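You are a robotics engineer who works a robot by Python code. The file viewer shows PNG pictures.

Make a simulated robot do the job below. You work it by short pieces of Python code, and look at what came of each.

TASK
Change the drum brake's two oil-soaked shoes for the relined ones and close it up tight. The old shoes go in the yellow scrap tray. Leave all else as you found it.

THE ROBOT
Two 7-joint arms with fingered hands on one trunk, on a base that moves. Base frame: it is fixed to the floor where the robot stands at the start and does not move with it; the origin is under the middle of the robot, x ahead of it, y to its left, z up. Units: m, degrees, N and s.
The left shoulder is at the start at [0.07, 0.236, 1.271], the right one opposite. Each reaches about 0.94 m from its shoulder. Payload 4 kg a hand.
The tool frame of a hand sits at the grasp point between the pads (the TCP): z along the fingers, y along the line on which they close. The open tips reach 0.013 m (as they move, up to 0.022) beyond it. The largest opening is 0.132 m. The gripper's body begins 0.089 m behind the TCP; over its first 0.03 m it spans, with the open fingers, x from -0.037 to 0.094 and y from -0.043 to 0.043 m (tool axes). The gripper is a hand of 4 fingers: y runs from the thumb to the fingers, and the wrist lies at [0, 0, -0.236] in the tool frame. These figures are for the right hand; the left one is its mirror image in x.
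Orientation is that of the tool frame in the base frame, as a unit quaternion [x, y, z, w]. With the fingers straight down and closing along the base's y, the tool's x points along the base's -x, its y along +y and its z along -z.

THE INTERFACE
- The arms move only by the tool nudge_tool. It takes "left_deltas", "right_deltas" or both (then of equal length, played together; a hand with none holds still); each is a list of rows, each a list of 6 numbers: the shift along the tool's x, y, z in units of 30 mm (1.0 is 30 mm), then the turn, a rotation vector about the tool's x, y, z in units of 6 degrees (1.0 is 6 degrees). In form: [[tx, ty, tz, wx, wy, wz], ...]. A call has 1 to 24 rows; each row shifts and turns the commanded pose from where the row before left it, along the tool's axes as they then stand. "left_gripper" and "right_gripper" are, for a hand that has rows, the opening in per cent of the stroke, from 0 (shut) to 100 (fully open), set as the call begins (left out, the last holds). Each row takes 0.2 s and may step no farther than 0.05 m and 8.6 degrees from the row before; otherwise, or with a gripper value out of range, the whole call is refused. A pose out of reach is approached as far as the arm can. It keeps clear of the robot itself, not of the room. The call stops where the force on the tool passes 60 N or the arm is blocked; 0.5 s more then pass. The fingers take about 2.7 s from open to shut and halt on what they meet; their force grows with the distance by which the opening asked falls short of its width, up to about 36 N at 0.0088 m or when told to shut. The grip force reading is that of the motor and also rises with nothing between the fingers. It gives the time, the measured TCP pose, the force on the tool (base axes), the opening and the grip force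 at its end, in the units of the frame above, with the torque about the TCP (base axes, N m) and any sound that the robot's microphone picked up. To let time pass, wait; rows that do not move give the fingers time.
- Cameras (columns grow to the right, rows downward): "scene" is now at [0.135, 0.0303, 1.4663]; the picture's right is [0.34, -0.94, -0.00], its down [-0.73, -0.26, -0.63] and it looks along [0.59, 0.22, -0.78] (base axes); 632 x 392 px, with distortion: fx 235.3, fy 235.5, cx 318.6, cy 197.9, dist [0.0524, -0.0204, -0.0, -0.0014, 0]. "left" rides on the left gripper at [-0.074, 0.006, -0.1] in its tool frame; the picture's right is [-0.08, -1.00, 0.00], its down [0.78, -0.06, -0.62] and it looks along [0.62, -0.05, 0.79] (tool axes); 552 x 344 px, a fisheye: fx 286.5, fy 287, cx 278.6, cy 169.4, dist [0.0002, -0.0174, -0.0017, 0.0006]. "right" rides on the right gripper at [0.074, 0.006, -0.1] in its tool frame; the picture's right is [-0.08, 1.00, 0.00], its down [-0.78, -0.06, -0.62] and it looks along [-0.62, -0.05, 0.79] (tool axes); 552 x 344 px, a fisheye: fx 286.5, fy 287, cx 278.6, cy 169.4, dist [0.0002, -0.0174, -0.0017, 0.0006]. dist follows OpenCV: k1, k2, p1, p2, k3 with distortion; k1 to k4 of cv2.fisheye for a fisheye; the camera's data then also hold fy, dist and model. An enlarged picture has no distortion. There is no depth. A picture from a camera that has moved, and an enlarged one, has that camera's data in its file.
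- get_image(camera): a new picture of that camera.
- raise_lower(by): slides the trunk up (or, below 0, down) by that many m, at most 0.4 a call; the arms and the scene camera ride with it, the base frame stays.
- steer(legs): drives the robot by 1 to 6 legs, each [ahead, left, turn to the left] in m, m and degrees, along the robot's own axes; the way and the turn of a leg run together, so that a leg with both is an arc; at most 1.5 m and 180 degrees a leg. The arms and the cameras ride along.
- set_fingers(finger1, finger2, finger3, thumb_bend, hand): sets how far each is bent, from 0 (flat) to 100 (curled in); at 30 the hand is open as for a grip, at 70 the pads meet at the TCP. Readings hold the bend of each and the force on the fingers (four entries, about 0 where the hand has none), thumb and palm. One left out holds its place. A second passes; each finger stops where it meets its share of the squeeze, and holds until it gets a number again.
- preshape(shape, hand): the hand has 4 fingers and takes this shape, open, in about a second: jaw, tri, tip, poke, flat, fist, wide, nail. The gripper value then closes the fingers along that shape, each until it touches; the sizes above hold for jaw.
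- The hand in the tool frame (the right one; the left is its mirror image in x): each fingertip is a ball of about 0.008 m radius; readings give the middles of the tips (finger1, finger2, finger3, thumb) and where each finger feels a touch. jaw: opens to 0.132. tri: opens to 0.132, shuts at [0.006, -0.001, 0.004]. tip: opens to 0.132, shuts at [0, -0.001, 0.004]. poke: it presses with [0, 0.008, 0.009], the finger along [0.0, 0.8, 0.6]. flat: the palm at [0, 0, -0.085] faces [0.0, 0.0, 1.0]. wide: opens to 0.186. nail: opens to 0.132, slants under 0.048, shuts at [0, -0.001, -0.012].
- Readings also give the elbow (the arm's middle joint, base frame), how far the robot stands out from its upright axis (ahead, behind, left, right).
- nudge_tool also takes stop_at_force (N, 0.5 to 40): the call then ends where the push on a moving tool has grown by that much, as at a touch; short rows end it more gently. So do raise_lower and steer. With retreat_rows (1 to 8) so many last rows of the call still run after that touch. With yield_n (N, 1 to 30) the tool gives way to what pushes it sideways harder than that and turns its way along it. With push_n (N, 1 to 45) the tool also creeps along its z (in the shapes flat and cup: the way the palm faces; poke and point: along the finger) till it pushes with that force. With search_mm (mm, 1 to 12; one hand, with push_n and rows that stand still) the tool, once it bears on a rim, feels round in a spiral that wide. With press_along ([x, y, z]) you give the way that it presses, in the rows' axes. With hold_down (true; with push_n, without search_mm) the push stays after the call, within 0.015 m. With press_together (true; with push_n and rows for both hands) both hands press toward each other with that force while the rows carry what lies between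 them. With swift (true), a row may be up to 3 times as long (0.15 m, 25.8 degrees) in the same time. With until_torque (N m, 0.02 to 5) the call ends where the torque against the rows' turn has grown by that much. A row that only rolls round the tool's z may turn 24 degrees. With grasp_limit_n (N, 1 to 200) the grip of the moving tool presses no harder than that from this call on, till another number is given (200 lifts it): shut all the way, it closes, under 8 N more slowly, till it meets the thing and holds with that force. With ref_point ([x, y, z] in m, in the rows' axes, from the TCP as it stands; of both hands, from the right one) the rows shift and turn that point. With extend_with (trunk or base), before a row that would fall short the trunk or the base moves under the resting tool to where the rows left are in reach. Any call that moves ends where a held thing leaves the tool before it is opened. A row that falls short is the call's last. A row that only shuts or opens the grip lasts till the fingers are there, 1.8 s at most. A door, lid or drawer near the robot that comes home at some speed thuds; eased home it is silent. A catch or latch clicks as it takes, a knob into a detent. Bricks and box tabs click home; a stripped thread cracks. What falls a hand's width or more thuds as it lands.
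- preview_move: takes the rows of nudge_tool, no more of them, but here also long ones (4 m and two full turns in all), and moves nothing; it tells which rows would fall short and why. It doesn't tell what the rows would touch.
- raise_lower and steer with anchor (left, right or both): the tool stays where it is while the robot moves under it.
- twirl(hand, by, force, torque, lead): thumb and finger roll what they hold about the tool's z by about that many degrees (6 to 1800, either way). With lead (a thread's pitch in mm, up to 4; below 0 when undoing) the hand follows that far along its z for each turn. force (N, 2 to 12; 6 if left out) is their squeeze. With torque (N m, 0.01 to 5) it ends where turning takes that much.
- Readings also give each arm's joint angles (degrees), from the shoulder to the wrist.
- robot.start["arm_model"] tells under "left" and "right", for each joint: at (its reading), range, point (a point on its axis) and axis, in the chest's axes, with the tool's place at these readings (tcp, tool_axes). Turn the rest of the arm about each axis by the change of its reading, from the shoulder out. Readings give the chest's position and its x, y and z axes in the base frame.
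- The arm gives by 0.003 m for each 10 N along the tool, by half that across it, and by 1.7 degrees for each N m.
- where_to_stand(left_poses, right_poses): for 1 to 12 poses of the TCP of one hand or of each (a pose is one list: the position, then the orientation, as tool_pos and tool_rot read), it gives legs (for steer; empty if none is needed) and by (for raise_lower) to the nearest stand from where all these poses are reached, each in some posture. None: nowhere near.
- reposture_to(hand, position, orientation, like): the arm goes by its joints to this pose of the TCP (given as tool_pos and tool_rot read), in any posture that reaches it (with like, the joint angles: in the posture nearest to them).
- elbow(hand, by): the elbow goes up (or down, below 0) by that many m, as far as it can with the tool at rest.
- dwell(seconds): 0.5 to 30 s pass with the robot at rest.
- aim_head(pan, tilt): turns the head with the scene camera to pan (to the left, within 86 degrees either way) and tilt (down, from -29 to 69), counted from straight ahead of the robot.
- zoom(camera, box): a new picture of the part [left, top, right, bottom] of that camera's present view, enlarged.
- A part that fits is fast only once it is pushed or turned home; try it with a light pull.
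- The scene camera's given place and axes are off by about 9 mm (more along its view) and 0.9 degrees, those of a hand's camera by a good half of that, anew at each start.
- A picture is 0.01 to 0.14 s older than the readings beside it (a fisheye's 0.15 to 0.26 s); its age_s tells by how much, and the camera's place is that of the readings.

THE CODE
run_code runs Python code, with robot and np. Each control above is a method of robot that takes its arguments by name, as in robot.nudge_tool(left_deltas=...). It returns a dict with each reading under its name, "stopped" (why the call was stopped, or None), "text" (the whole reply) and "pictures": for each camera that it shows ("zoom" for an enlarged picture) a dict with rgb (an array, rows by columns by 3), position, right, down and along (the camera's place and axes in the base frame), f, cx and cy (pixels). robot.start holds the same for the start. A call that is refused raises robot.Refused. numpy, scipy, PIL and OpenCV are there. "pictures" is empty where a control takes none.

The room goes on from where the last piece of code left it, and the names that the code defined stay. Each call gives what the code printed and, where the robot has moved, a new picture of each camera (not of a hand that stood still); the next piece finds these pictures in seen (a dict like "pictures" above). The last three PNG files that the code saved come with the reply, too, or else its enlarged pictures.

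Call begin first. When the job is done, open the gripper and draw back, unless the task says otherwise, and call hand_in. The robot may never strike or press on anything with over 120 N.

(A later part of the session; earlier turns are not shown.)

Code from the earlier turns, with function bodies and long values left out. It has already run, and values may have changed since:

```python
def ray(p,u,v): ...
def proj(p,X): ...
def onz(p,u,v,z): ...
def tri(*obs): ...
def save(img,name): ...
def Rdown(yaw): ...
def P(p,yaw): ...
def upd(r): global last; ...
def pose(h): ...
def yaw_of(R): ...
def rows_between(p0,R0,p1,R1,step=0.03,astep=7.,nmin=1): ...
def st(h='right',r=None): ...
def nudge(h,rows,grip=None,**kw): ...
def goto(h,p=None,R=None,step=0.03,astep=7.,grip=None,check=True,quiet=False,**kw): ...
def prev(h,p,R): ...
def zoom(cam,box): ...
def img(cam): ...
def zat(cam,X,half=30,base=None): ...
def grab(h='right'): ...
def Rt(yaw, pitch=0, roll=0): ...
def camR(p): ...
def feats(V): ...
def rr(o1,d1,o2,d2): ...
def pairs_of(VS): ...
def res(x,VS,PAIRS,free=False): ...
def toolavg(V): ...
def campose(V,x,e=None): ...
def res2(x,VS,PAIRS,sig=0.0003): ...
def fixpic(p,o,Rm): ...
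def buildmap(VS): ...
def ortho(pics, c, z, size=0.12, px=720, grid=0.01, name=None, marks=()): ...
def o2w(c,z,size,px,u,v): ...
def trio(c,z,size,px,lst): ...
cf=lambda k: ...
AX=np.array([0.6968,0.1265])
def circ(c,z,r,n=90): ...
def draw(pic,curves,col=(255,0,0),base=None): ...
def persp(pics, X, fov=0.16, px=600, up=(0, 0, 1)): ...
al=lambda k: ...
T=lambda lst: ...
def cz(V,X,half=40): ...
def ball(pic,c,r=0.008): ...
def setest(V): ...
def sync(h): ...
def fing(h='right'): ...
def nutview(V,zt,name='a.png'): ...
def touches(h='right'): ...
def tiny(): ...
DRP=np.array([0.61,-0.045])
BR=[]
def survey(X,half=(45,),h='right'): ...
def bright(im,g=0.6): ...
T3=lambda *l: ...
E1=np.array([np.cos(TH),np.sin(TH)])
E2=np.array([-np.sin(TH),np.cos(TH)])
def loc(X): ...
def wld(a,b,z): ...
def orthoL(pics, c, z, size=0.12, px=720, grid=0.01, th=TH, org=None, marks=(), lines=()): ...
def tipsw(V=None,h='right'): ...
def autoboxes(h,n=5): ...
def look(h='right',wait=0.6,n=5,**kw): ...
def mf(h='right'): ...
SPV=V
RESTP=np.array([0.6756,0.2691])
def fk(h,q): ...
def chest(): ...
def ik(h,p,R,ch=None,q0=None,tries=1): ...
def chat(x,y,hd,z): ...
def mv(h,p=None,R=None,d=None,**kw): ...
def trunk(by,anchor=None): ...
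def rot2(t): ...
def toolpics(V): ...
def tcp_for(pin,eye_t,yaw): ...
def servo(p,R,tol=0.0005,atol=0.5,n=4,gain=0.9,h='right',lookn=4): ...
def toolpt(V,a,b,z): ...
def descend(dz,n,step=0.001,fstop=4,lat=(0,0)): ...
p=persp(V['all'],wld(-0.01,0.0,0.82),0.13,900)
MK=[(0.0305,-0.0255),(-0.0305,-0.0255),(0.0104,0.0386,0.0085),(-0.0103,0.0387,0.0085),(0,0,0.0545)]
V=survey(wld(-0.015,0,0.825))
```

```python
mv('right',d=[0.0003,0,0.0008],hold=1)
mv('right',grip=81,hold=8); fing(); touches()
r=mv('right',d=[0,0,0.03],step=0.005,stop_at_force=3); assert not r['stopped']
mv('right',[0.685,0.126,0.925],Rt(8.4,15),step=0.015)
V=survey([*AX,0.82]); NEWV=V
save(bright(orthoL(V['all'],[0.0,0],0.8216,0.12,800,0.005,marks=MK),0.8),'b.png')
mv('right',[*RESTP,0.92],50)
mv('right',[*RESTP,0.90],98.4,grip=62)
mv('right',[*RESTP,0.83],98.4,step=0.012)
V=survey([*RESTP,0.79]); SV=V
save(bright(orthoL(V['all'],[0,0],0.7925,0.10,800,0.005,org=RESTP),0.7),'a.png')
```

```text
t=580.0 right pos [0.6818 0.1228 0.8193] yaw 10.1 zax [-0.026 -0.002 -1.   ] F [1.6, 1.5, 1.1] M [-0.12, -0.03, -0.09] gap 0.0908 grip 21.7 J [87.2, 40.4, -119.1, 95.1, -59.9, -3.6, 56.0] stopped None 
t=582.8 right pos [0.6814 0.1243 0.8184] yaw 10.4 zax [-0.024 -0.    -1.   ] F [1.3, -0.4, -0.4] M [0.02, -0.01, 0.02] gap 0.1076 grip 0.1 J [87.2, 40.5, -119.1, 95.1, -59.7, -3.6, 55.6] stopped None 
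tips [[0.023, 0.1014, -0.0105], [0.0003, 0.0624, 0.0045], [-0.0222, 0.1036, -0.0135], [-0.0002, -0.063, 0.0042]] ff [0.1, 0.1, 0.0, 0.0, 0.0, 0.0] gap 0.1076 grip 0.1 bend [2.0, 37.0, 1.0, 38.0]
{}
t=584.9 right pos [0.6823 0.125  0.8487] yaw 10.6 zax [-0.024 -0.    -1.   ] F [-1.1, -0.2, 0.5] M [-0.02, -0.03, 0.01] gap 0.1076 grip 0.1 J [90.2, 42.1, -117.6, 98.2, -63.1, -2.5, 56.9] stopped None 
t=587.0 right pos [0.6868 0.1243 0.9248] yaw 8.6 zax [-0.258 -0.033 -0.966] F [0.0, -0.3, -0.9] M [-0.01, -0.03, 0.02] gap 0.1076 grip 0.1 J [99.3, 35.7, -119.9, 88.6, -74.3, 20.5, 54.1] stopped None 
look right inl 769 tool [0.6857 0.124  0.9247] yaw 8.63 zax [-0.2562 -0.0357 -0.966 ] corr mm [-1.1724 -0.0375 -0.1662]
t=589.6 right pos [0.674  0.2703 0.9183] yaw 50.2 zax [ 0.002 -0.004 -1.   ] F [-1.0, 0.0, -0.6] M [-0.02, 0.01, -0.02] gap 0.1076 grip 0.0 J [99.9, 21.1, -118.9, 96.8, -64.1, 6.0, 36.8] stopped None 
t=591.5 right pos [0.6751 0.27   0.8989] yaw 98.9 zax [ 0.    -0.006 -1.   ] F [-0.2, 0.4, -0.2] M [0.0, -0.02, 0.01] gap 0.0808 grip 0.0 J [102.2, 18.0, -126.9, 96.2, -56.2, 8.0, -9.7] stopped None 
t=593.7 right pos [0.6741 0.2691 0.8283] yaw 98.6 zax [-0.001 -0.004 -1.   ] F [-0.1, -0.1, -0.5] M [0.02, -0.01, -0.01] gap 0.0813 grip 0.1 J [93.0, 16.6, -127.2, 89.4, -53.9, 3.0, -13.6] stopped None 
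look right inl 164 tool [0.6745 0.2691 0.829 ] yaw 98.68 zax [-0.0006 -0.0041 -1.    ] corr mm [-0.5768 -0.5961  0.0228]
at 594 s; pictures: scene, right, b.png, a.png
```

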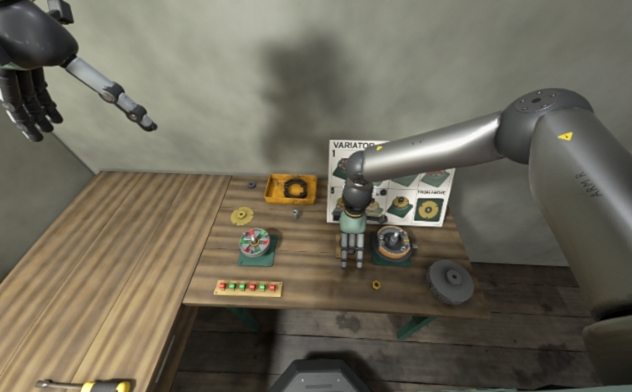

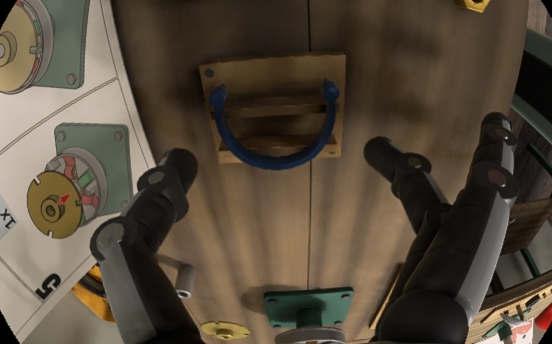

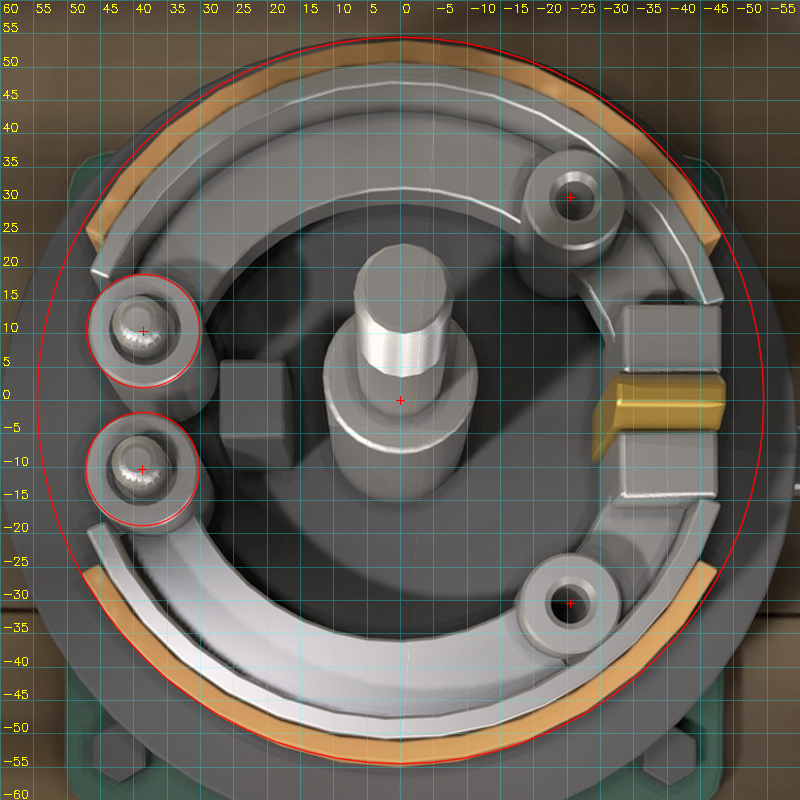

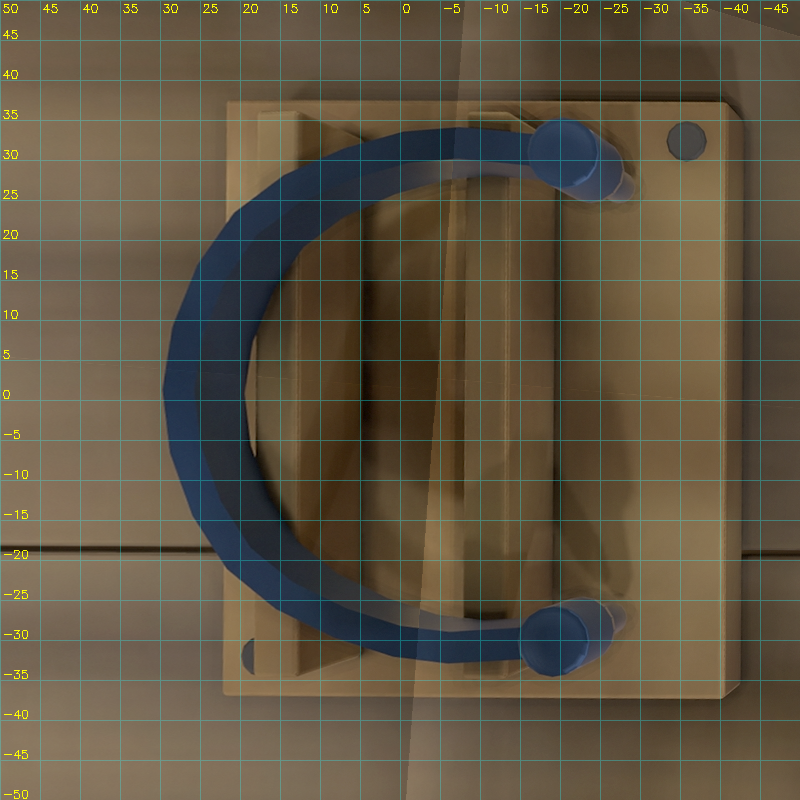

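```python
gS=RESTP+0.0003*E1-0.0003*E2
mv('right',[*gS,0.806],97.4,grip=58,step=0.004)
V=look(); setest(V)
r=mv('right',[*gS,0.7972],97.4,step=0.002,stop_at_force=2); touches()
V=look(); setest(V)
print(V['lp'][:2]-gS)
if np.linalg.norm(V['lp']-[*gS,0.7972])>0.0012: servo([*gS,0.7972],97.4,tol=0.0008,n=2)
mv('right',grip=0,hold=12,grasp_limit_n=18); fing(); touches()
V=survey([*RESTP,0.79]); HS=V; fing(); st()
save(bright(np.hstack([ortho(toolpics(v),[0.0,0],-0.004,0.10,700,0.005) for v in (SPV,HS)]),0.7),'a.png')
```

```text
t=596.0 right pos [0.6755 0.2693 0.8053] yaw 97.1 zax [ 0.004  0.002 -1.   ] F [-0.4, 0.2, -0.4] M [-0.01, -0.01, -0.01] gap 0.0771 grip 0.2 J [90.2, 16.1, -127.6, 86.8, -52.3, 1.7, -13.6] stopped None 
look right inl 100 tool [0.676  0.2692 0.8062] yaw 97.33 zax [ 0.0017  0.0018 -1.    ] corr mm [-0.0731 -0.6209  0.1611]
t=597.9 right pos [0.6751 0.2686 0.7968] yaw 97.3 zax [ 0.001  0.002 -1.   ] F [0.8, 1.5, -0.6] M [-0.01, 0.03, 0.02] gap 0.0771 grip 0.1 J [89.2, 15.7, -127.9, 85.7, -51.7, 1.6, -14.2] stopped None 
{}
look right inl 124 tool [0.6751 0.2689 0.7974] yaw 97.30 zax [ 0.0013  0.0016 -1.    ] corr mm [-0.3825 -0.0238  0.6203]
[-0.0008  0.    ]
t=602.1 right pos [0.6751 0.2686 0.7968] yaw 97.3 zax [ 0.001  0.002 -1.   ] F [-0.2, 0.0, 0.5] M [-0.01, 0.02, 0.0] gap 0.0595 grip 18.1 J [89.2, 15.7, -127.9, 85.7, -51.7, 1.6, -14.2] stopped None 
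tips [[0.0223, 0.0867, -0.0003], [-0.0001, 0.0379, 0.0046], [-0.0231, 0.0785, 0.0045], [-0.0001, -0.0411, 0.004]] ff [0.0, 16.9, 0.1, 0.0, 17.1, 0.0] gap 0.0595 grip 18.1 bend [16.0, 53.0, 26.0, 51.0]
{'right_touch': [None, [0.0002, 0.032, 0.0054], None, [0.0004, -0.0336, 0.0048]]}
look right inl 100 tool [0.6752 0.2688 0.7974] yaw 97.32 zax [ 0.0011  0.0015 -1.    ] corr mm [-0.3629 -0.0993  0.6622]
tips [[0.0223, 0.0867, -0.0003], [-0.0001, 0.0379, 0.0046], [-0.0231, 0.0785, 0.0045], [-0.0001, -0.0411, 0.004]] ff [0.0, 16.9, 0.1, 0.0, 17.0, 0.1] gap 0.0595 grip 18.0 bend [16.0, 53.0, 26.0, 51.0]
t=602.7 right pos [0.6751 0.2686 0.7968] yaw 97.3 zax [ 0.001  0.002 -1.   ] F [0.1, 0.2, 0.5] M [-0.03, 0.03, -0.02] gap 0.0595 grip 18.0 J [89.2, 15.7, -127.9, 85.7, -51.7, 1.6, -14.2] stopped None
at 603 s; pictures: scene, right, a.png
```

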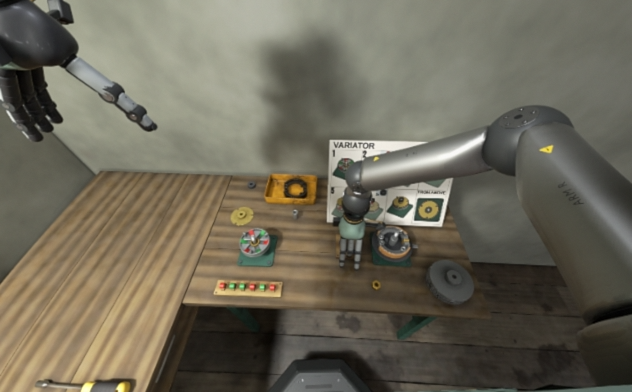

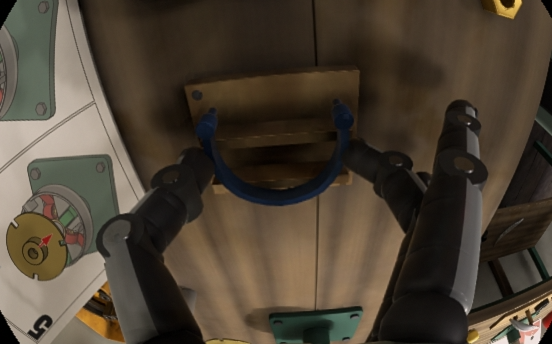

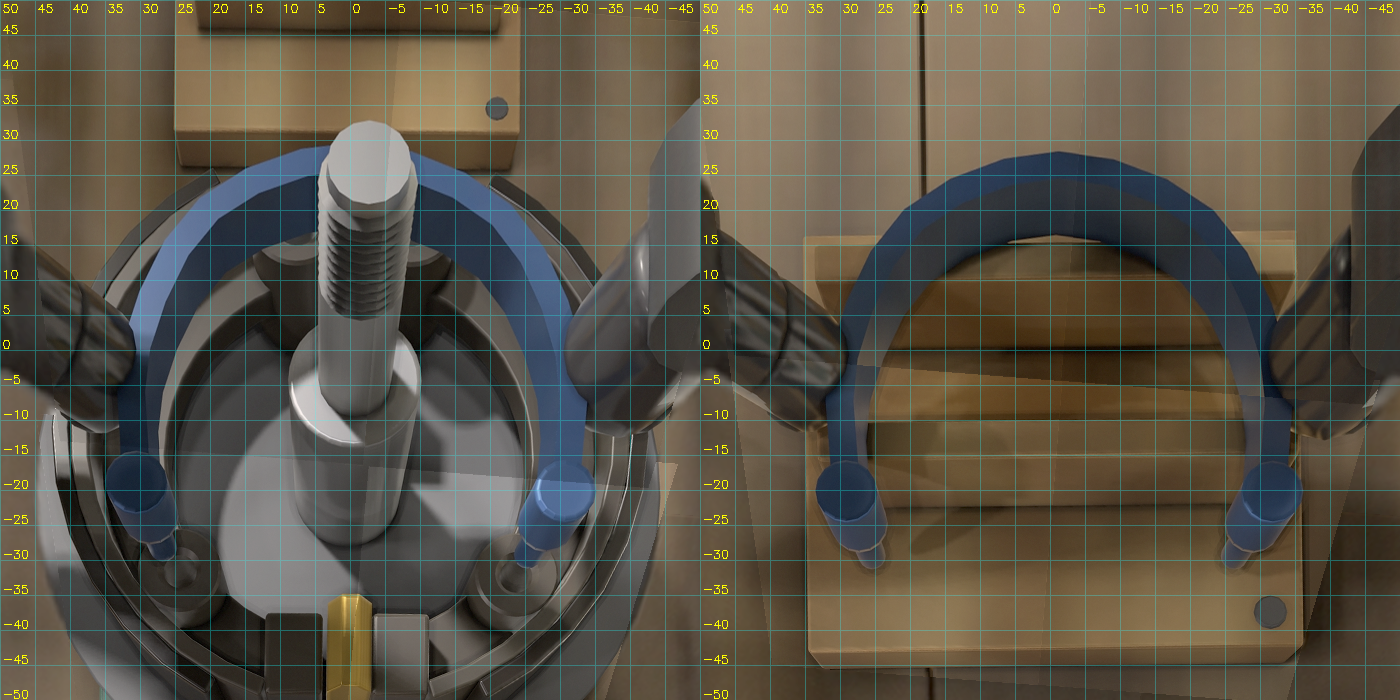

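```python
r=mv('right',d=[0,0,0.03],step=0.004,stop_at_force=3); assert not r['stopped']
mv('right',[*RESTP,0.915],98.2,step=0.015)
SOCK=wld(0,-0.02575,0); yawS=98.0
t=SOCK[:2]-rot2(yawS)@np.array([-0.0201,-0.0013]); print(t)
mv('right',[*t,0.915],yawS,step=0.02)
V=look(); setest(V)
r=mv('right',[*t,0.856],yawS,step=0.006,stop_at_force=3); assert not r['stopped']
V=look(); setest(V)
servo([*t,0.852],yawS,tol=0.0006,n=3)
V=survey(wld(0,-0.015,0.835)); HS2=V; fing()
save(bright(ortho(toolpics(V),[0.0,0],-0.004,0.10,700,0.005),0.7),'b.png')
p=persp(V['all'],wld(0,-0.02,0.83),0.10,900)
lines=[np.array([wld(s*0.0305,b,0.8216),wld(s*0.0305,b,0.85)]) for s,b in ((1,-0.026),(-1,-0.0255))]
save(bright(draw(p,lines),0.8),'a.png')
```

```text
t=604.7 right pos [0.6765 0.2673 0.826 ] yaw 97.3 zax [ 0.001  0.002 -1.   ] F [-0.5, -0.1, 0.7] M [0.02, 0.03, -0.01] gap 0.0595 grip 18.2 J [92.3, 17.2, -126.3, 89.1, -54.2, 2.5, -13.1] stopped None 
t=606.3 right pos [0.6767 0.2692 0.9126] yaw 98.4 zax [-0.002  0.001 -1.   ] F [0.3, -0.3, -0.7] M [-0.01, -0.01, -0.01] gap 0.0596 grip 18.1 J [101.9, 20.0, -123.0, 96.6, -60.0, 7.8, -10.6] stopped None 
[0.6965 0.1207]
t=608.7 right pos [0.6987 0.1215 0.9131] yaw 98.4 zax [-0.002  0.001 -1.   ] F [-0.5, 0.1, -1.7] M [0.0, 0.01, -0.02] gap 0.0596 grip 18.3 J [105.0, 41.1, -127.0, 103.0, -61.2, 5.1, -26.6] stopped None 
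look right inl 709 tool [0.6981 0.1215 0.9145] yaw 98.32 zax [-0.0017  0.0015 -1.    ] corr mm [-0.5373 -0.6078  0.5477]
t=612.1 right pos [0.6948 0.1192 0.856 ] yaw 97.9 zax [-0.004 -0.002 -1.   ] F [0.3, 0.4, -0.2] M [-0.01, -0.01, 0.01] gap 0.0596 grip 18.2 J [96.1, 40.5, -125.2, 98.6, -58.4, 0.1, -29.0] stopped None 
look right inl 361 tool [0.6949 0.1191 0.8559] yaw 97.89 zax [-0.0024  0.0011 -1.    ] corr mm [-0.6126 -0.1389 -0.09  ]
look right inl 370 tool [0.6973 0.1205 0.8528] yaw 97.89 zax [-0.003   0.0007 -1.    ] corr mm [-0.4331 -0.467   0.1898]
look right inl 357 tool [0.6962 0.1214 0.8518] yaw 97.90 zax [-0.0032  0.0011 -1.    ] corr mm [-0.0485 -0.0739  0.0636]
look right inl 336 tool [0.6964 0.1207 0.8518] yaw 97.83 zax [-0.0019  0.0005 -1.    ] corr mm [ 0.4597 -0.0409  0.395 ]
servo err mm [0.0974 0.088  0.2435] deg [-0.0268 -0.1096  0.1678] F [ 0.31 -0.14 -0.53]
look right inl 360 tool [0.6963 0.1206 0.8518] yaw 97.84 zax [-0.0021  0.0006 -1.    ] corr mm [-0.1773 -0.2336 -0.193 ]
tips [[0.0223, 0.0867, -0.0003], [-0.0001, 0.0379, 0.0046], [-0.0231, 0.0785, 0.0045], [-0.0001, -0.0411, 0.004]] ff [0.0, 16.8, 0.1, 0.1, 16.7, 0.0] gap 0.0596 grip 17.8 bend [16.0, 53.0, 26.0, 51.0]
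at 617 s; pictures: scene, right, b.png, a.png
```

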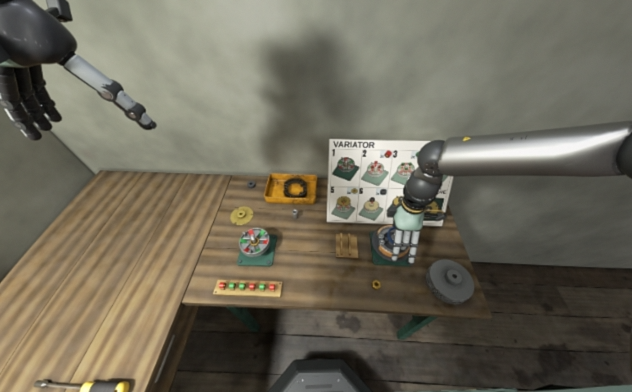

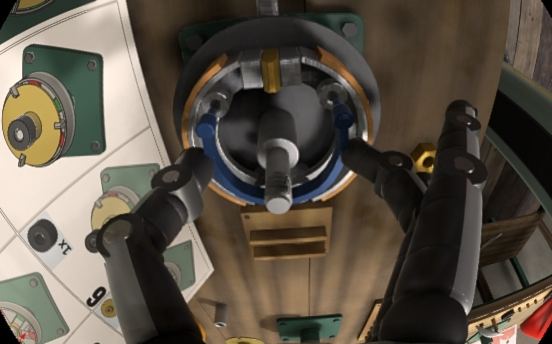

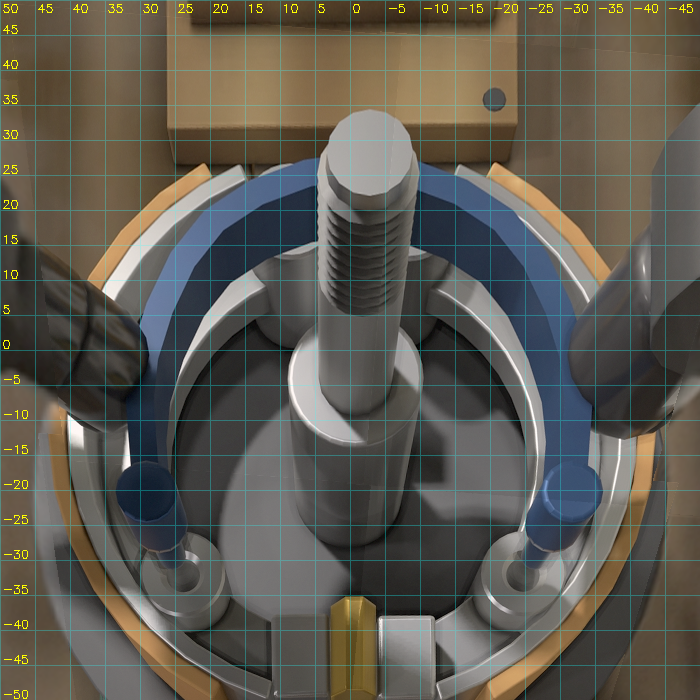

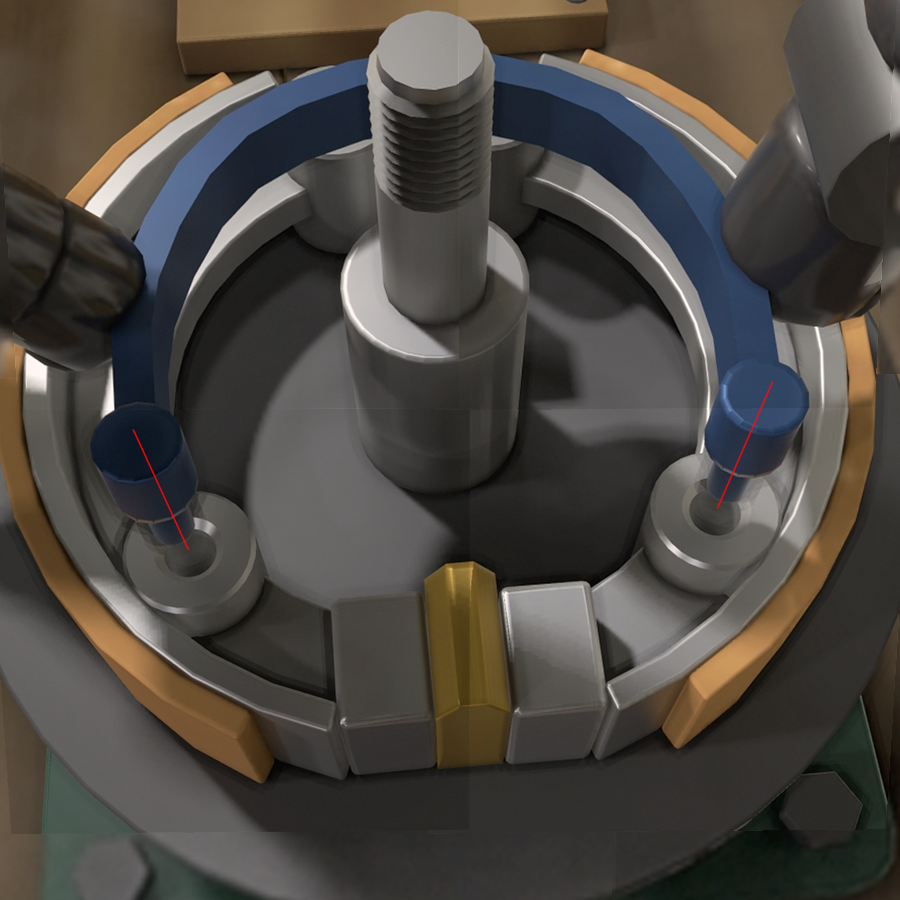

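```python
r=descend(0.005,3,fstop=3)
V=survey(wld(0,-0.015,0.83)); fing(); touches()
p=persp(V['all'],wld(0,-0.02,0.83),0.10,900); save(bright(draw(p,lines),0.8),'a.png')
```

```text
0 [0.6972, 0.1203, 0.8486] [ 0.02 -0.09 -0.12] [0.02, 0.01, -0.04] None 
1 [0.6965, 0.1203, 0.8421] [-0.38  0.29 -0.46] [0.01, -0.01, 0.0] None 
2 [0.6965, 0.1216, 0.8393] [-0.06  0.16 -0.36] [0.0, 0.02, 0.02] None 
look right inl 240 tool [0.6966 0.1209 0.839 ] yaw 97.85 zax [-0.0021  0.0006 -1.    ] corr mm [-0.6969 -0.5099 -0.1944]
tips [[0.0223, 0.0867, -0.0003], [-0.0001, 0.0379, 0.0046], [-0.0231, 0.0785, 0.0045], [-0.0001, -0.0411, 0.004]] ff [0.0, 17.0, 0.1, 0.1, 17.0, 0.0] gap 0.0596 grip 17.6 bend [16.0, 53.0, 26.0, 51.0]
{'right_touch': [None, [0.0001, 0.0318, 0.0048], None, [0.0013, -0.034, 0.0039]]}
at 623 s; pictures: scene, right, a.png
```

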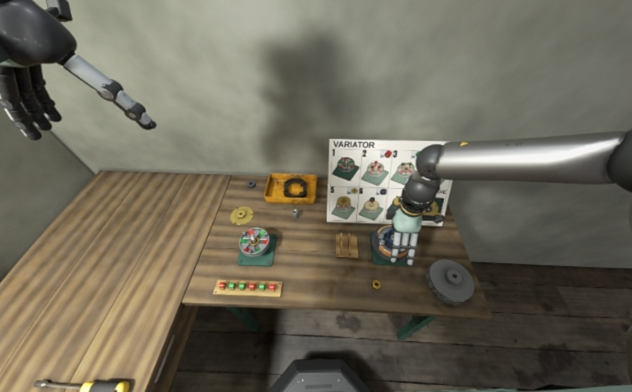

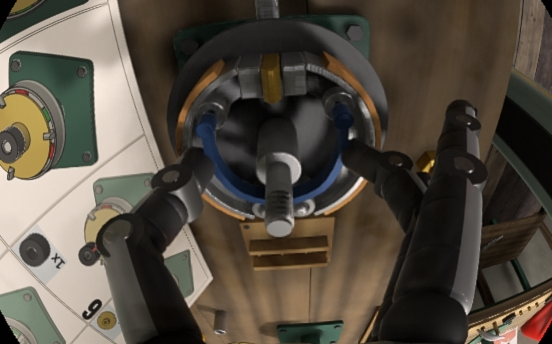

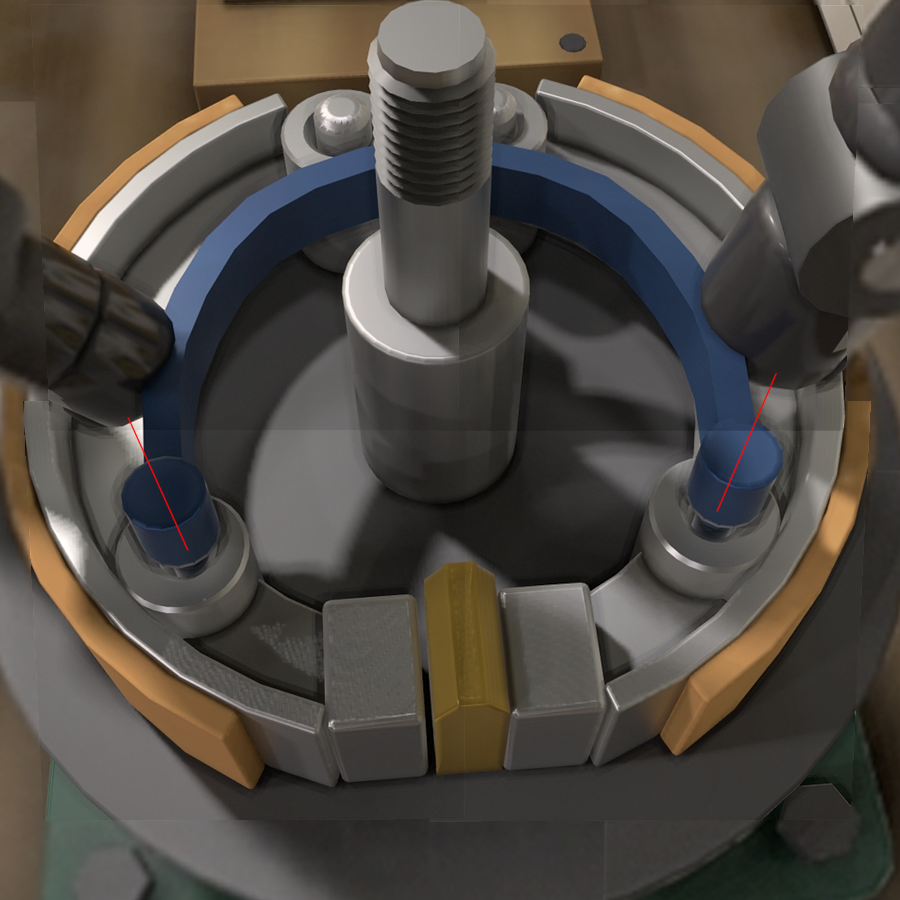

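```python
r=mv('right',d=[0,0,-0.008],step=0.001,stop_at_force=4); touches()
r=nudge('right',[[0]*6]*5,push_n=6); st(); sync('right'); touches()
V=look(n=4); setest(V)
mv('right',d=[0,0,0.0012],hold=1)
mv('right',grip=54,hold=8); fing(); touches(); print(mf())
r=mv('right',d=[0,0,0.02],step=0.003,stop_at_force=3); fing()
V=survey(wld(0,-0.015,0.83)); SP3=V
save(bright(np.hstack([orthoL(v['all'],[0,0],0.831,0.12,700,0.005,marks=[(0.0303,-0.0257,0.004),(-0.0307,-0.0252,0.004)]) for v in (BR[2],SP3)]),0.8),'a.png')
```

```text
t=624.7 right pos [0.6961 0.121  0.8361] yaw 97.7 zax [-0.001 -0.002 -1.   ] F [-0.3, -0.7, 1.1] M [-0.02, 0.01, 0.0] gap 0.0593 grip 17.0 J [91.5, 40.4, -122.0, 95.9, -58.9, -1.9, -31.0] stopped stopped in row 6 (right hand): the force on the tool changed by as much as was asked; the commanded pose now lies on the row's line, as far along as the tool got 
{'right_touch': [None, [0.0, 0.0318, 0.0049], None, [0.0013, -0.0344, 0.0044]]}
t=625.8 right pos [0.6972 0.1222 0.8358] yaw 97.7 zax [-0.001 -0.002 -1.   ] F [-1.4, -0.2, 5.2] M [-0.01, -0.01, -0.01] gap 0.059 grip 18.2 J [91.4, 40.3, -122.0, 95.7, -58.9, -1.9, -31.1] stopped None 
{'right_touch': [None, [0.0009, 0.0312, 0.0052], None, [0.0007, -0.0336, 0.004]]}
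look right inl 131 tool [0.6962 0.1213 0.8355] yaw 97.80 zax [-0.002  -0.0001 -1.    ] corr mm [-0.8035 -0.7262 -0.522 ]
t=626.9 right pos [0.6973 0.122  0.8361] yaw 98.0 zax [-0.002  0.001 -1.   ] F [-1.5, 0.0, 3.7] M [-0.03, -0.03, 0.01] gap 0.059 grip 17.4 J [91.4, 40.4, -122.0, 95.8, -58.9, -1.9, -31.2] stopped None 
t=630.9 right pos [0.6958 0.1209 0.8364] yaw 98.0 zax [-0.01  -0.002 -1.   ] F [-3.3, 0.2, 5.9] M [-0.06, 0.2, 0.05] gap 0.0721 grip 0.1 J [91.5, 40.3, -121.9, 95.5, -59.2, -1.4, -31.3] stopped None 
tips [[0.0223, 0.0867, -0.0003], [0.0001, 0.0407, 0.0052], [-0.0231, 0.0785, 0.0045], [0.0001, -0.0451, 0.0032]] ff [0.1, 9.3, 0.1, 0.1, 13.1, 0.0] gap 0.0721 grip 0.1 bend [16.0, 50.0, 26.0, 47.0]
{'right_touch': [None, [0.0042, 0.0432, 0.0131], None, [0.0043, -0.0492, 0.011]]}
[-2.71  0.53  4.46]
t=631.9 right pos [0.6974 0.1201 0.8365] yaw 98.0 zax [ 0.001  0.002 -1.   ] F [-0.9, 0.0, 2.3] M [0.0, 0.01, 0.01] gap 0.0924 grip 0.1 J [91.7, 40.5, -121.8, 96.0, -59.3, -1.9, -31.1] stopped stopped in row 2 (right hand): the force on the tool changed by as much as was asked; the commanded pose now lies on the row's line, as far along as the tool got 
tips [[0.0229, 0.0944, -0.0064], [-0.0003, 0.0481, 0.005], [-0.0234, 0.0964, -0.0059], [0.0007, -0.0482, 0.0041]] ff [0.0, 2.1, 0.0, 0.0, 1.9, 0.0] gap 0.0924 grip 0.1 bend [8.0, 46.0, 8.0, 40.0]
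look right inl 217 tool [0.6973 0.1206 0.8379] yaw 97.93 zax [-0.0015  0.0012 -1.    ] corr mm [-0.5669 -0.6997  1.025 ]
at 633 s; pictures: scene, right, a.png
```

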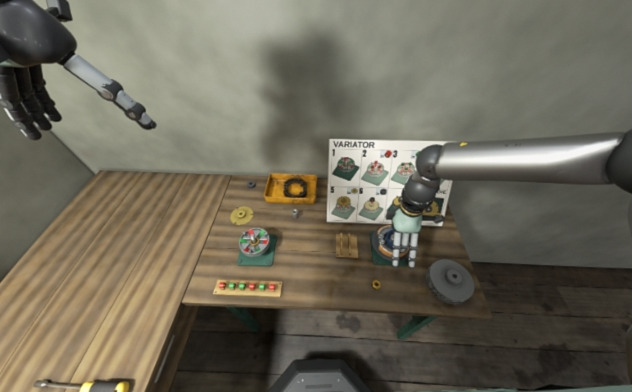

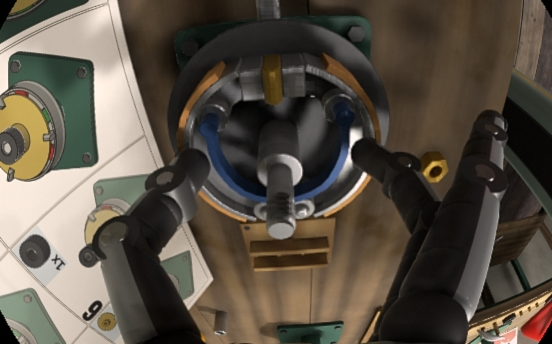

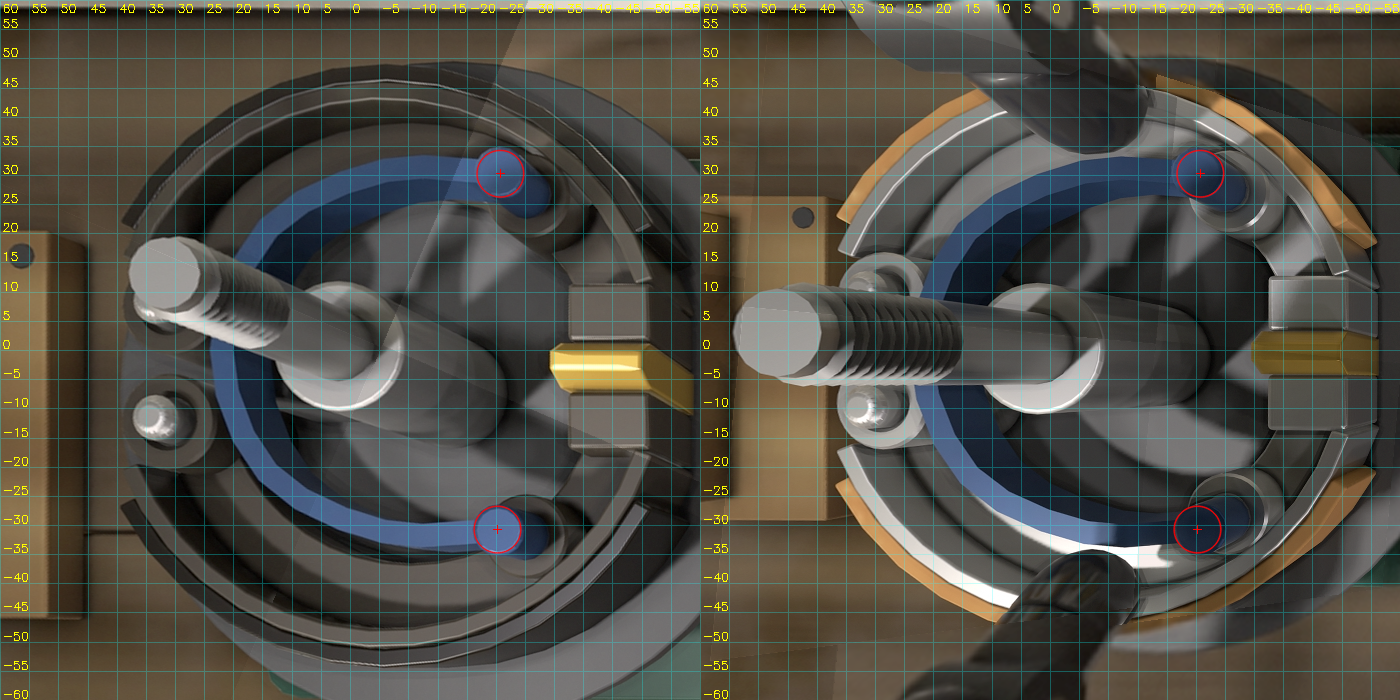

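```python
mv('right',d=[0,0,0.02],step=0.004); fing(); touches()
mv('right',d=[0,0,0.06],step=0.012)
mv('right',[0.68,0.07,0.925],Rt(80,0),grip=100)
V=survey([*AX,0.83]); C1=V
mv('right',[0.675,0.125,0.93],Rt(8.5,20))
V=survey([*AX,0.83]); C2=V
save(bright(np.hstack([persp(v['all'],[*AX,0.825],0.13,700)['rgb'] for v in (BR[2],C1)]),0.75),'a.png')
save(bright(np.hstack([orthoL(v['all'],[0,0],0.8216,0.12,700,0.005,marks=MK) for v in (BR[0],C2)]),0.75),'b.png')
```

```text
t=634.3 right pos [0.6965 0.1194 0.8584] yaw 98.0 zax [ 0.  0. -1.] F [0.2, -0.3, 1.1] M [-0.05, 0.02, 0.0] gap 0.0716 grip 0.0 J [93.8, 41.6, -120.9, 98.1, -61.4, -1.1, -30.3] stopped None 
tips [[0.0233, 0.0997, -0.0096], [0.0, 0.043, 0.0052], [-0.0228, 0.1028, -0.0114], [-0.0001, -0.046, 0.0034]] ff [0.0, 0.1, 0.1, 0.0, 0.1, 0.0] gap 0.0716 grip 0.0 bend [3.0, 49.0, 2.0, 48.0]
{}
t=635.7 right pos [0.6969 0.1183 0.9177] yaw 97.9 zax [-0.001 -0.002 -1.   ] F [0.0, -0.3, -0.7] M [-0.03, 0.0, -0.02] gap 0.0716 grip 0.0 J [99.8, 44.0, -118.0, 102.6, -67.7, 2.3, -28.3] stopped None 
t=636.8 right pos [0.6791 0.0694 0.9246] yaw 79.8 zax [ 0.006  0.002 -1.   ] F [0.2, -0.5, 1.3] M [0.02, 0.0, 0.02] gap 0.1178 grip 0.1 J [101.7, 53.2, -118.8, 108.5, -69.1, 0.2, -13.9] stopped None 
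look right inl 765 tool [0.6788 0.0693 0.9244] yaw 79.82 zax [ 0.0041  0.0014 -1.    ] corr mm [-0.5742 -0.2354 -0.4428]
t=640.1 right pos [0.6753 0.1258 0.9303] yaw 8.7 zax [-0.341 -0.054 -0.938] F [-0.2, -0.5, 0.2] M [-0.02, -0.01, -0.03] gap 0.1319 grip 0.0 J [102.2, 31.4, -125.8, 86.0, -73.6, 28.9, 53.5] stopped None 
look right inl 722 tool [0.6758 0.1266 0.9288] yaw 8.86 zax [-0.3406 -0.0546 -0.9386] corr mm [ 0.1739  0.715  -1.0835]
at 641 s; pictures: scene, right, a.png, b.png
```

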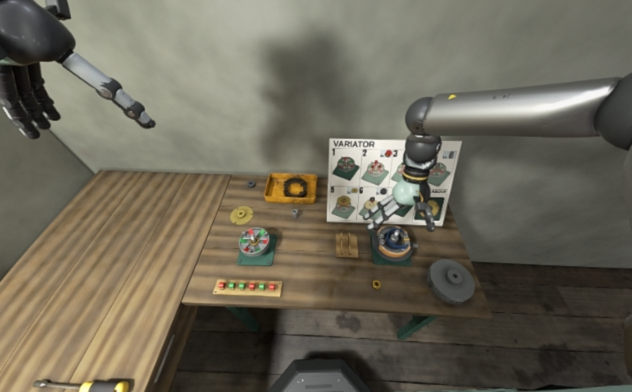

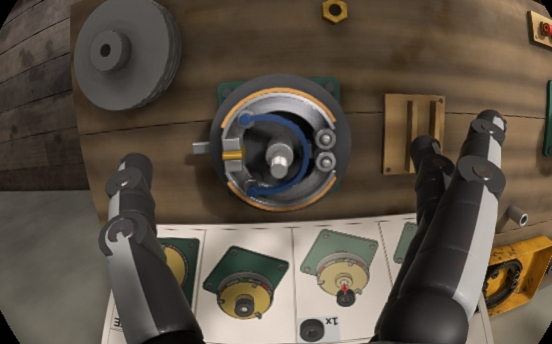

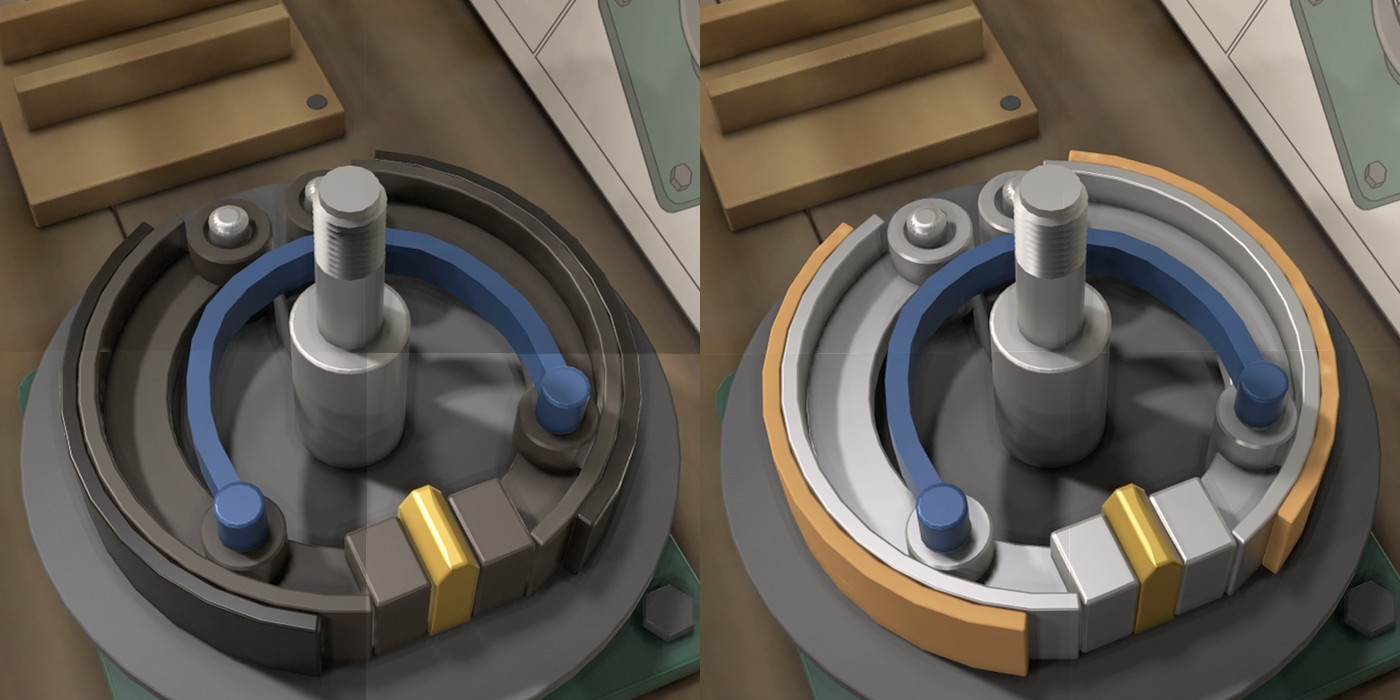

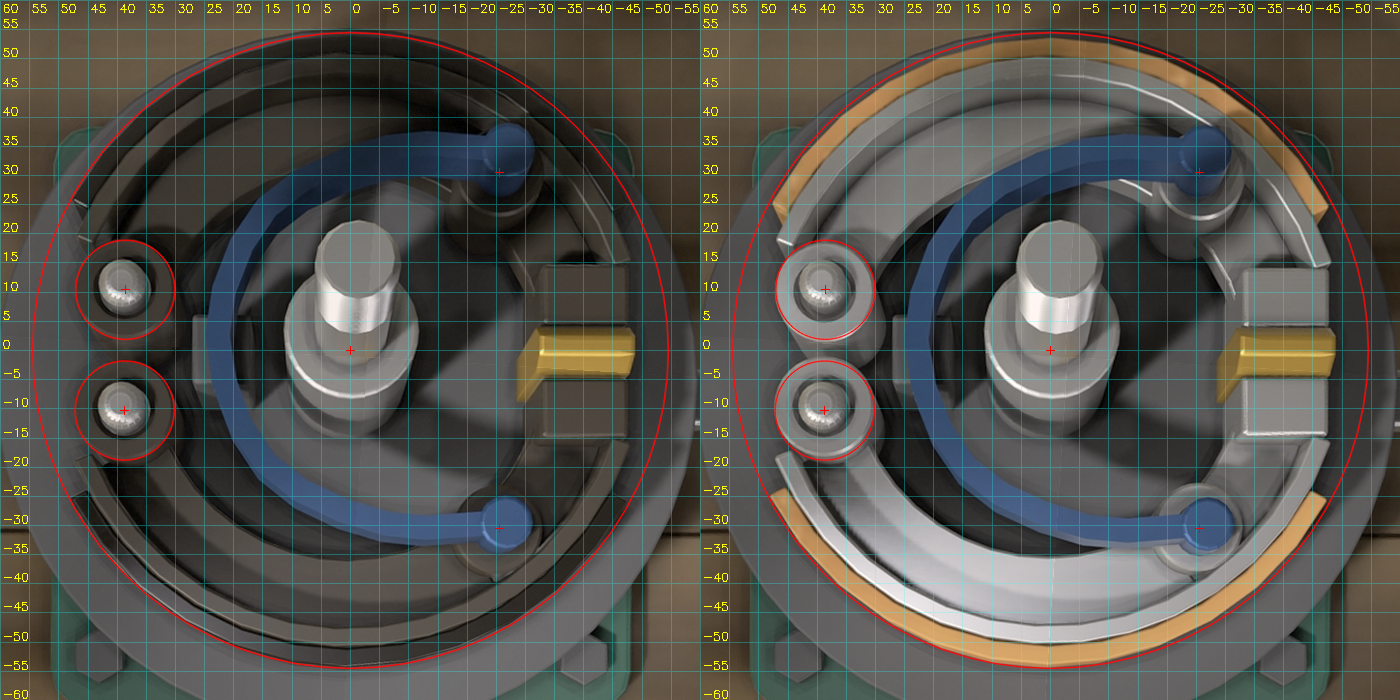

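```python
upd(robot.preshape(shape='jaw',hand='right'))
prev('right',[*DRP,0.93],8.5)
mv('right',[0.63,0.0,0.93],8.5,grip=58)
mv('right',[*DRP,0.88],8.5,step=0.015)
V=survey([*DRP,0.815]); DV=V
save(bright(ortho(V['all'],DRP,0.815,0.07,700,0.005,marks=[(*DRP,0.02)]),0.75),'a.png')
```

```text
every row is in reach
right fingertips at the last pose, as now bent (base frame): [[0.576, 0.026, 0.924], [0.598, 0.028, 0.924], [0.621, 0.033, 0.924], [0.62, -0.12, 0.926]]
t=643.2 right pos [ 0.6314 -0.0008  0.9283] yaw 8.4 zax [ 0.004  0.    -1.   ] F [-0.8, 1.1, 0.0] M [0.01, -0.01, 0.0] gap 0.0784 grip 0.1 J [112.1, 66.0, -130.0, 119.0, -68.4, -2.0, 53.4] stopped None 
t=644.9 right pos [ 0.6087 -0.0474  0.8799] yaw 8.4 zax [ 0.002  0.    -1.   ] F [-0.3, 0.4, 0.1] M [0.03, 0.0, 0.0] gap 0.0774 grip 0.1 J [100.6, 74.6, -124.8, 116.9, -66.5, -8.6, 43.6] stopped None 
look right inl 410 tool [ 0.6079 -0.0459  0.8801] yaw 8.30 zax [ 0.0034 -0.0011 -1.    ] corr mm [-0.7645  0.4507 -0.1542]
at 645 s; pictures: scene, right, a.png
```

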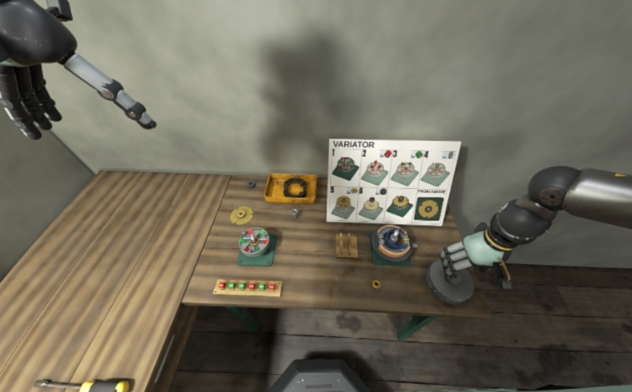

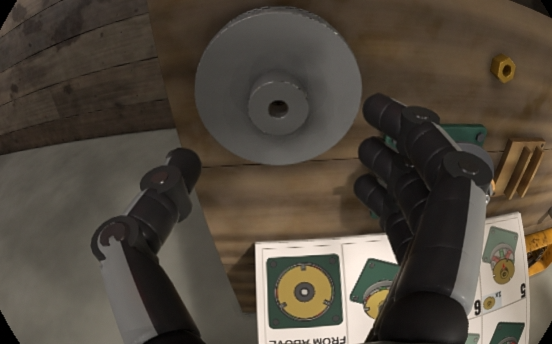

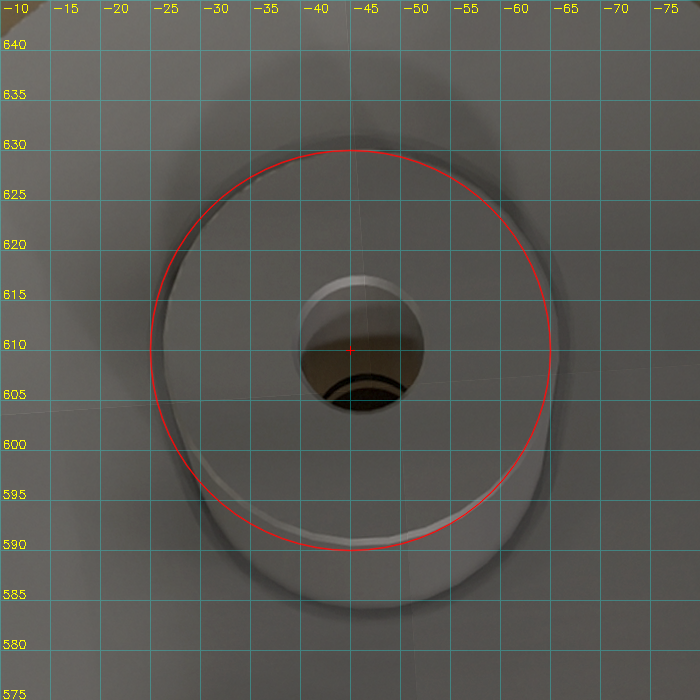

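```python
DR=np.array([0.6106,-0.046])
mv('right',[*DR,0.83],8.5,step=0.01)
V=look(); setest(V)
r=mv('right',[*DR,0.8125],8.5,step=0.003,stop_at_force=3); assert not r['stopped']
V=look(); setest(V)
if np.linalg.norm(V['lp']-[*DR,0.8125])>0.0012: servo([*DR,0.8125],8.5,tol=0.0008,n=2)
mv('right',grip=0,hold=12,grasp_limit_n=28); fing(); touches()
V=survey([*DR,0.815]); D1=V; st()
mv('right',d=[0,0,0.02],step=0.003); fing()
mv('right',[*DR,0.955],8.5,step=0.012)
mv('right',[*AX,0.955],8.5,step=0.015)
V=survey([*AX,0.955]); D2=V; fing()
save(bright(np.hstack([ortho(toolpics(v),[0.0,0],0.0028,0.06,600,0.005,marks=[(0,0,0.02),(0,0,0.007)]) for v in (D1,D2)]),0.7),'a.png')
```

```text
t=647.0 right pos [ 0.6115 -0.0477  0.831 ] yaw 8.3 zax [ 0.    -0.004 -1.   ] F [0.3, 0.0, -0.6] M [0.0, 0.02, 0.01] gap 0.0774 grip 0.1 J [90.8, 71.7, -122.5, 111.5, -60.0, -11.1, 40.7] stopped None 
look right inl 231 tool [ 0.6105 -0.0466  0.8312] yaw 8.26 zax [ 0.0014 -0.0021 -1.    ] corr mm [-0.7699  0.3836 -0.0086]
t=649.5 right pos [ 0.6119 -0.0463  0.8108] yaw 8.7 zax [ 0.  0. -1.] F [0.2, 1.2, -0.5] M [0.02, 0.01, -0.01] gap 0.0774 grip 0.0 J [88.0, 70.1, -122.9, 109.5, -56.9, -11.8, 39.5] stopped None 
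look right inl 202 tool [ 0.6103 -0.0452  0.8115] yaw 8.79 zax [ 0.0002 -0.0009 -1.    ] corr mm [-1.4687  0.7288  0.3044]
look right inl 178 tool [ 0.6116 -0.0465  0.8126] yaw 8.78 zax [ 0.0003 -0.0009 -1.    ] corr mm [-0.9967  0.508  -0.0207]
look right inl 187 tool [ 0.61   -0.0461  0.8128] yaw 8.75 zax [ 0.0001 -0.001  -1.    ] corr mm [-0.5527  0.5439  0.    ]
servo err mm [ 0.571   0.1097 -0.2518] deg [ 0.059   0.0059 -0.2456] F [-0.27  0.12  0.14]
t=656.8 right pos [ 0.6104 -0.0473  0.812 ] yaw 8.7 zax [ 0.002  0.    -1.   ] F [0.9, -1.9, -0.5] M [0.07, -0.02, -0.02] gap 0.0249 grip 19.4 J [88.0, 70.4, -122.9, 109.6, -57.0, -11.8, 39.3] stopped None 
tips [[0.0227, 0.0086, 0.0049], [-0.0008, 0.0251, 0.0048], [-0.0229, 0.012, 0.005], [-0.0001, -0.0257, 0.0031]] ff [7.7, 7.2, 7.7, 0.0, 19.7, 0.0] gap 0.0249 grip 19.4 bend [70.0, 60.0, 68.0, 59.0]
{'right_touch': [[0.0182, 0.006, 0.005], [0.0002, 0.02, 0.0051], [-0.018, 0.0097, 0.0051], [-0.0007, -0.02, 0.0035]]}
look right inl 188 tool [ 0.6102 -0.0462  0.812 ] yaw 8.75 zax [ 0.0013  0.0005 -1.    ] corr mm [-1.0685  0.7043  0.1005]
t=657.4 right pos [ 0.6104 -0.0473  0.812 ] yaw 8.7 zax [ 0.002  0.    -1.   ] F [-0.1, -1.0, -0.2] M [0.08, 0.0, 0.03] gap 0.0249 grip 20.2 J [88.0, 70.4, -122.9, 109.6, -57.0, -11.8, 39.3] stopped None 
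t=659.1 right pos [ 0.6113 -0.047   0.8332] yaw 8.7 zax [ 0.002  0.    -1.   ] F [-0.6, -0.5, -3.1] M [0.0, 0.03, 0.0] gap 0.0244 grip 27.4 J [90.3, 72.0, -121.4, 112.0, -60.6, -11.2, 40.4] stopped None 
tips [[0.0227, 0.0086, 0.0049], [-0.0008, 0.0251, 0.0048], [-0.0229, 0.012, 0.005], [-0.0001, -0.0257, 0.0031]] ff [9.5, 10.0, 9.3, 0.0, 25.1, 0.0] gap 0.0244 grip 27.4 bend [70.0, 60.0, 68.0, 60.0]
t=662.5 right pos [ 0.6129 -0.045   0.9559] yaw 8.3 zax [-0.002 -0.    -1.   ] F [0.0, 0.5, -3.3] M [0.0, 0.01, -0.01] gap 0.0244 grip 27.9 J [102.5, 77.7, -111.6, 120.9, -80.6, -2.6, 46.3] stopped None 
t=666.3 right pos [0.6988 0.1264 0.9552] yaw 8.3 zax [-0.002 -0.    -1.   ] F [-1.0, -0.1, -5.0] M [0.0, 0.04, -0.01] gap 0.0244 grip 27.7 J [102.6, 44.6, -113.8, 104.3, -73.3, 4.9, 62.5] stopped None 
look right inl 667 tool [0.6972 0.1263 0.955 ] yaw 8.29 zax [-0.0011 -0.0011 -1.    ] corr mm [-0.5076  0.0338 -0.1967]
tips [[0.0229, 0.008, 0.0057], [-0.0008, 0.0251, 0.0048], [-0.0229, 0.012, 0.005], [-0.0001, -0.0257, 0.0031]] ff [9.3, 10.9, 9.9, 0.0, 24.9, 0.0] gap 0.0244 grip 27.7 bend [70.0, 60.0, 68.0, 60.0]
at 667 s; pictures: scene, right, a.png
```

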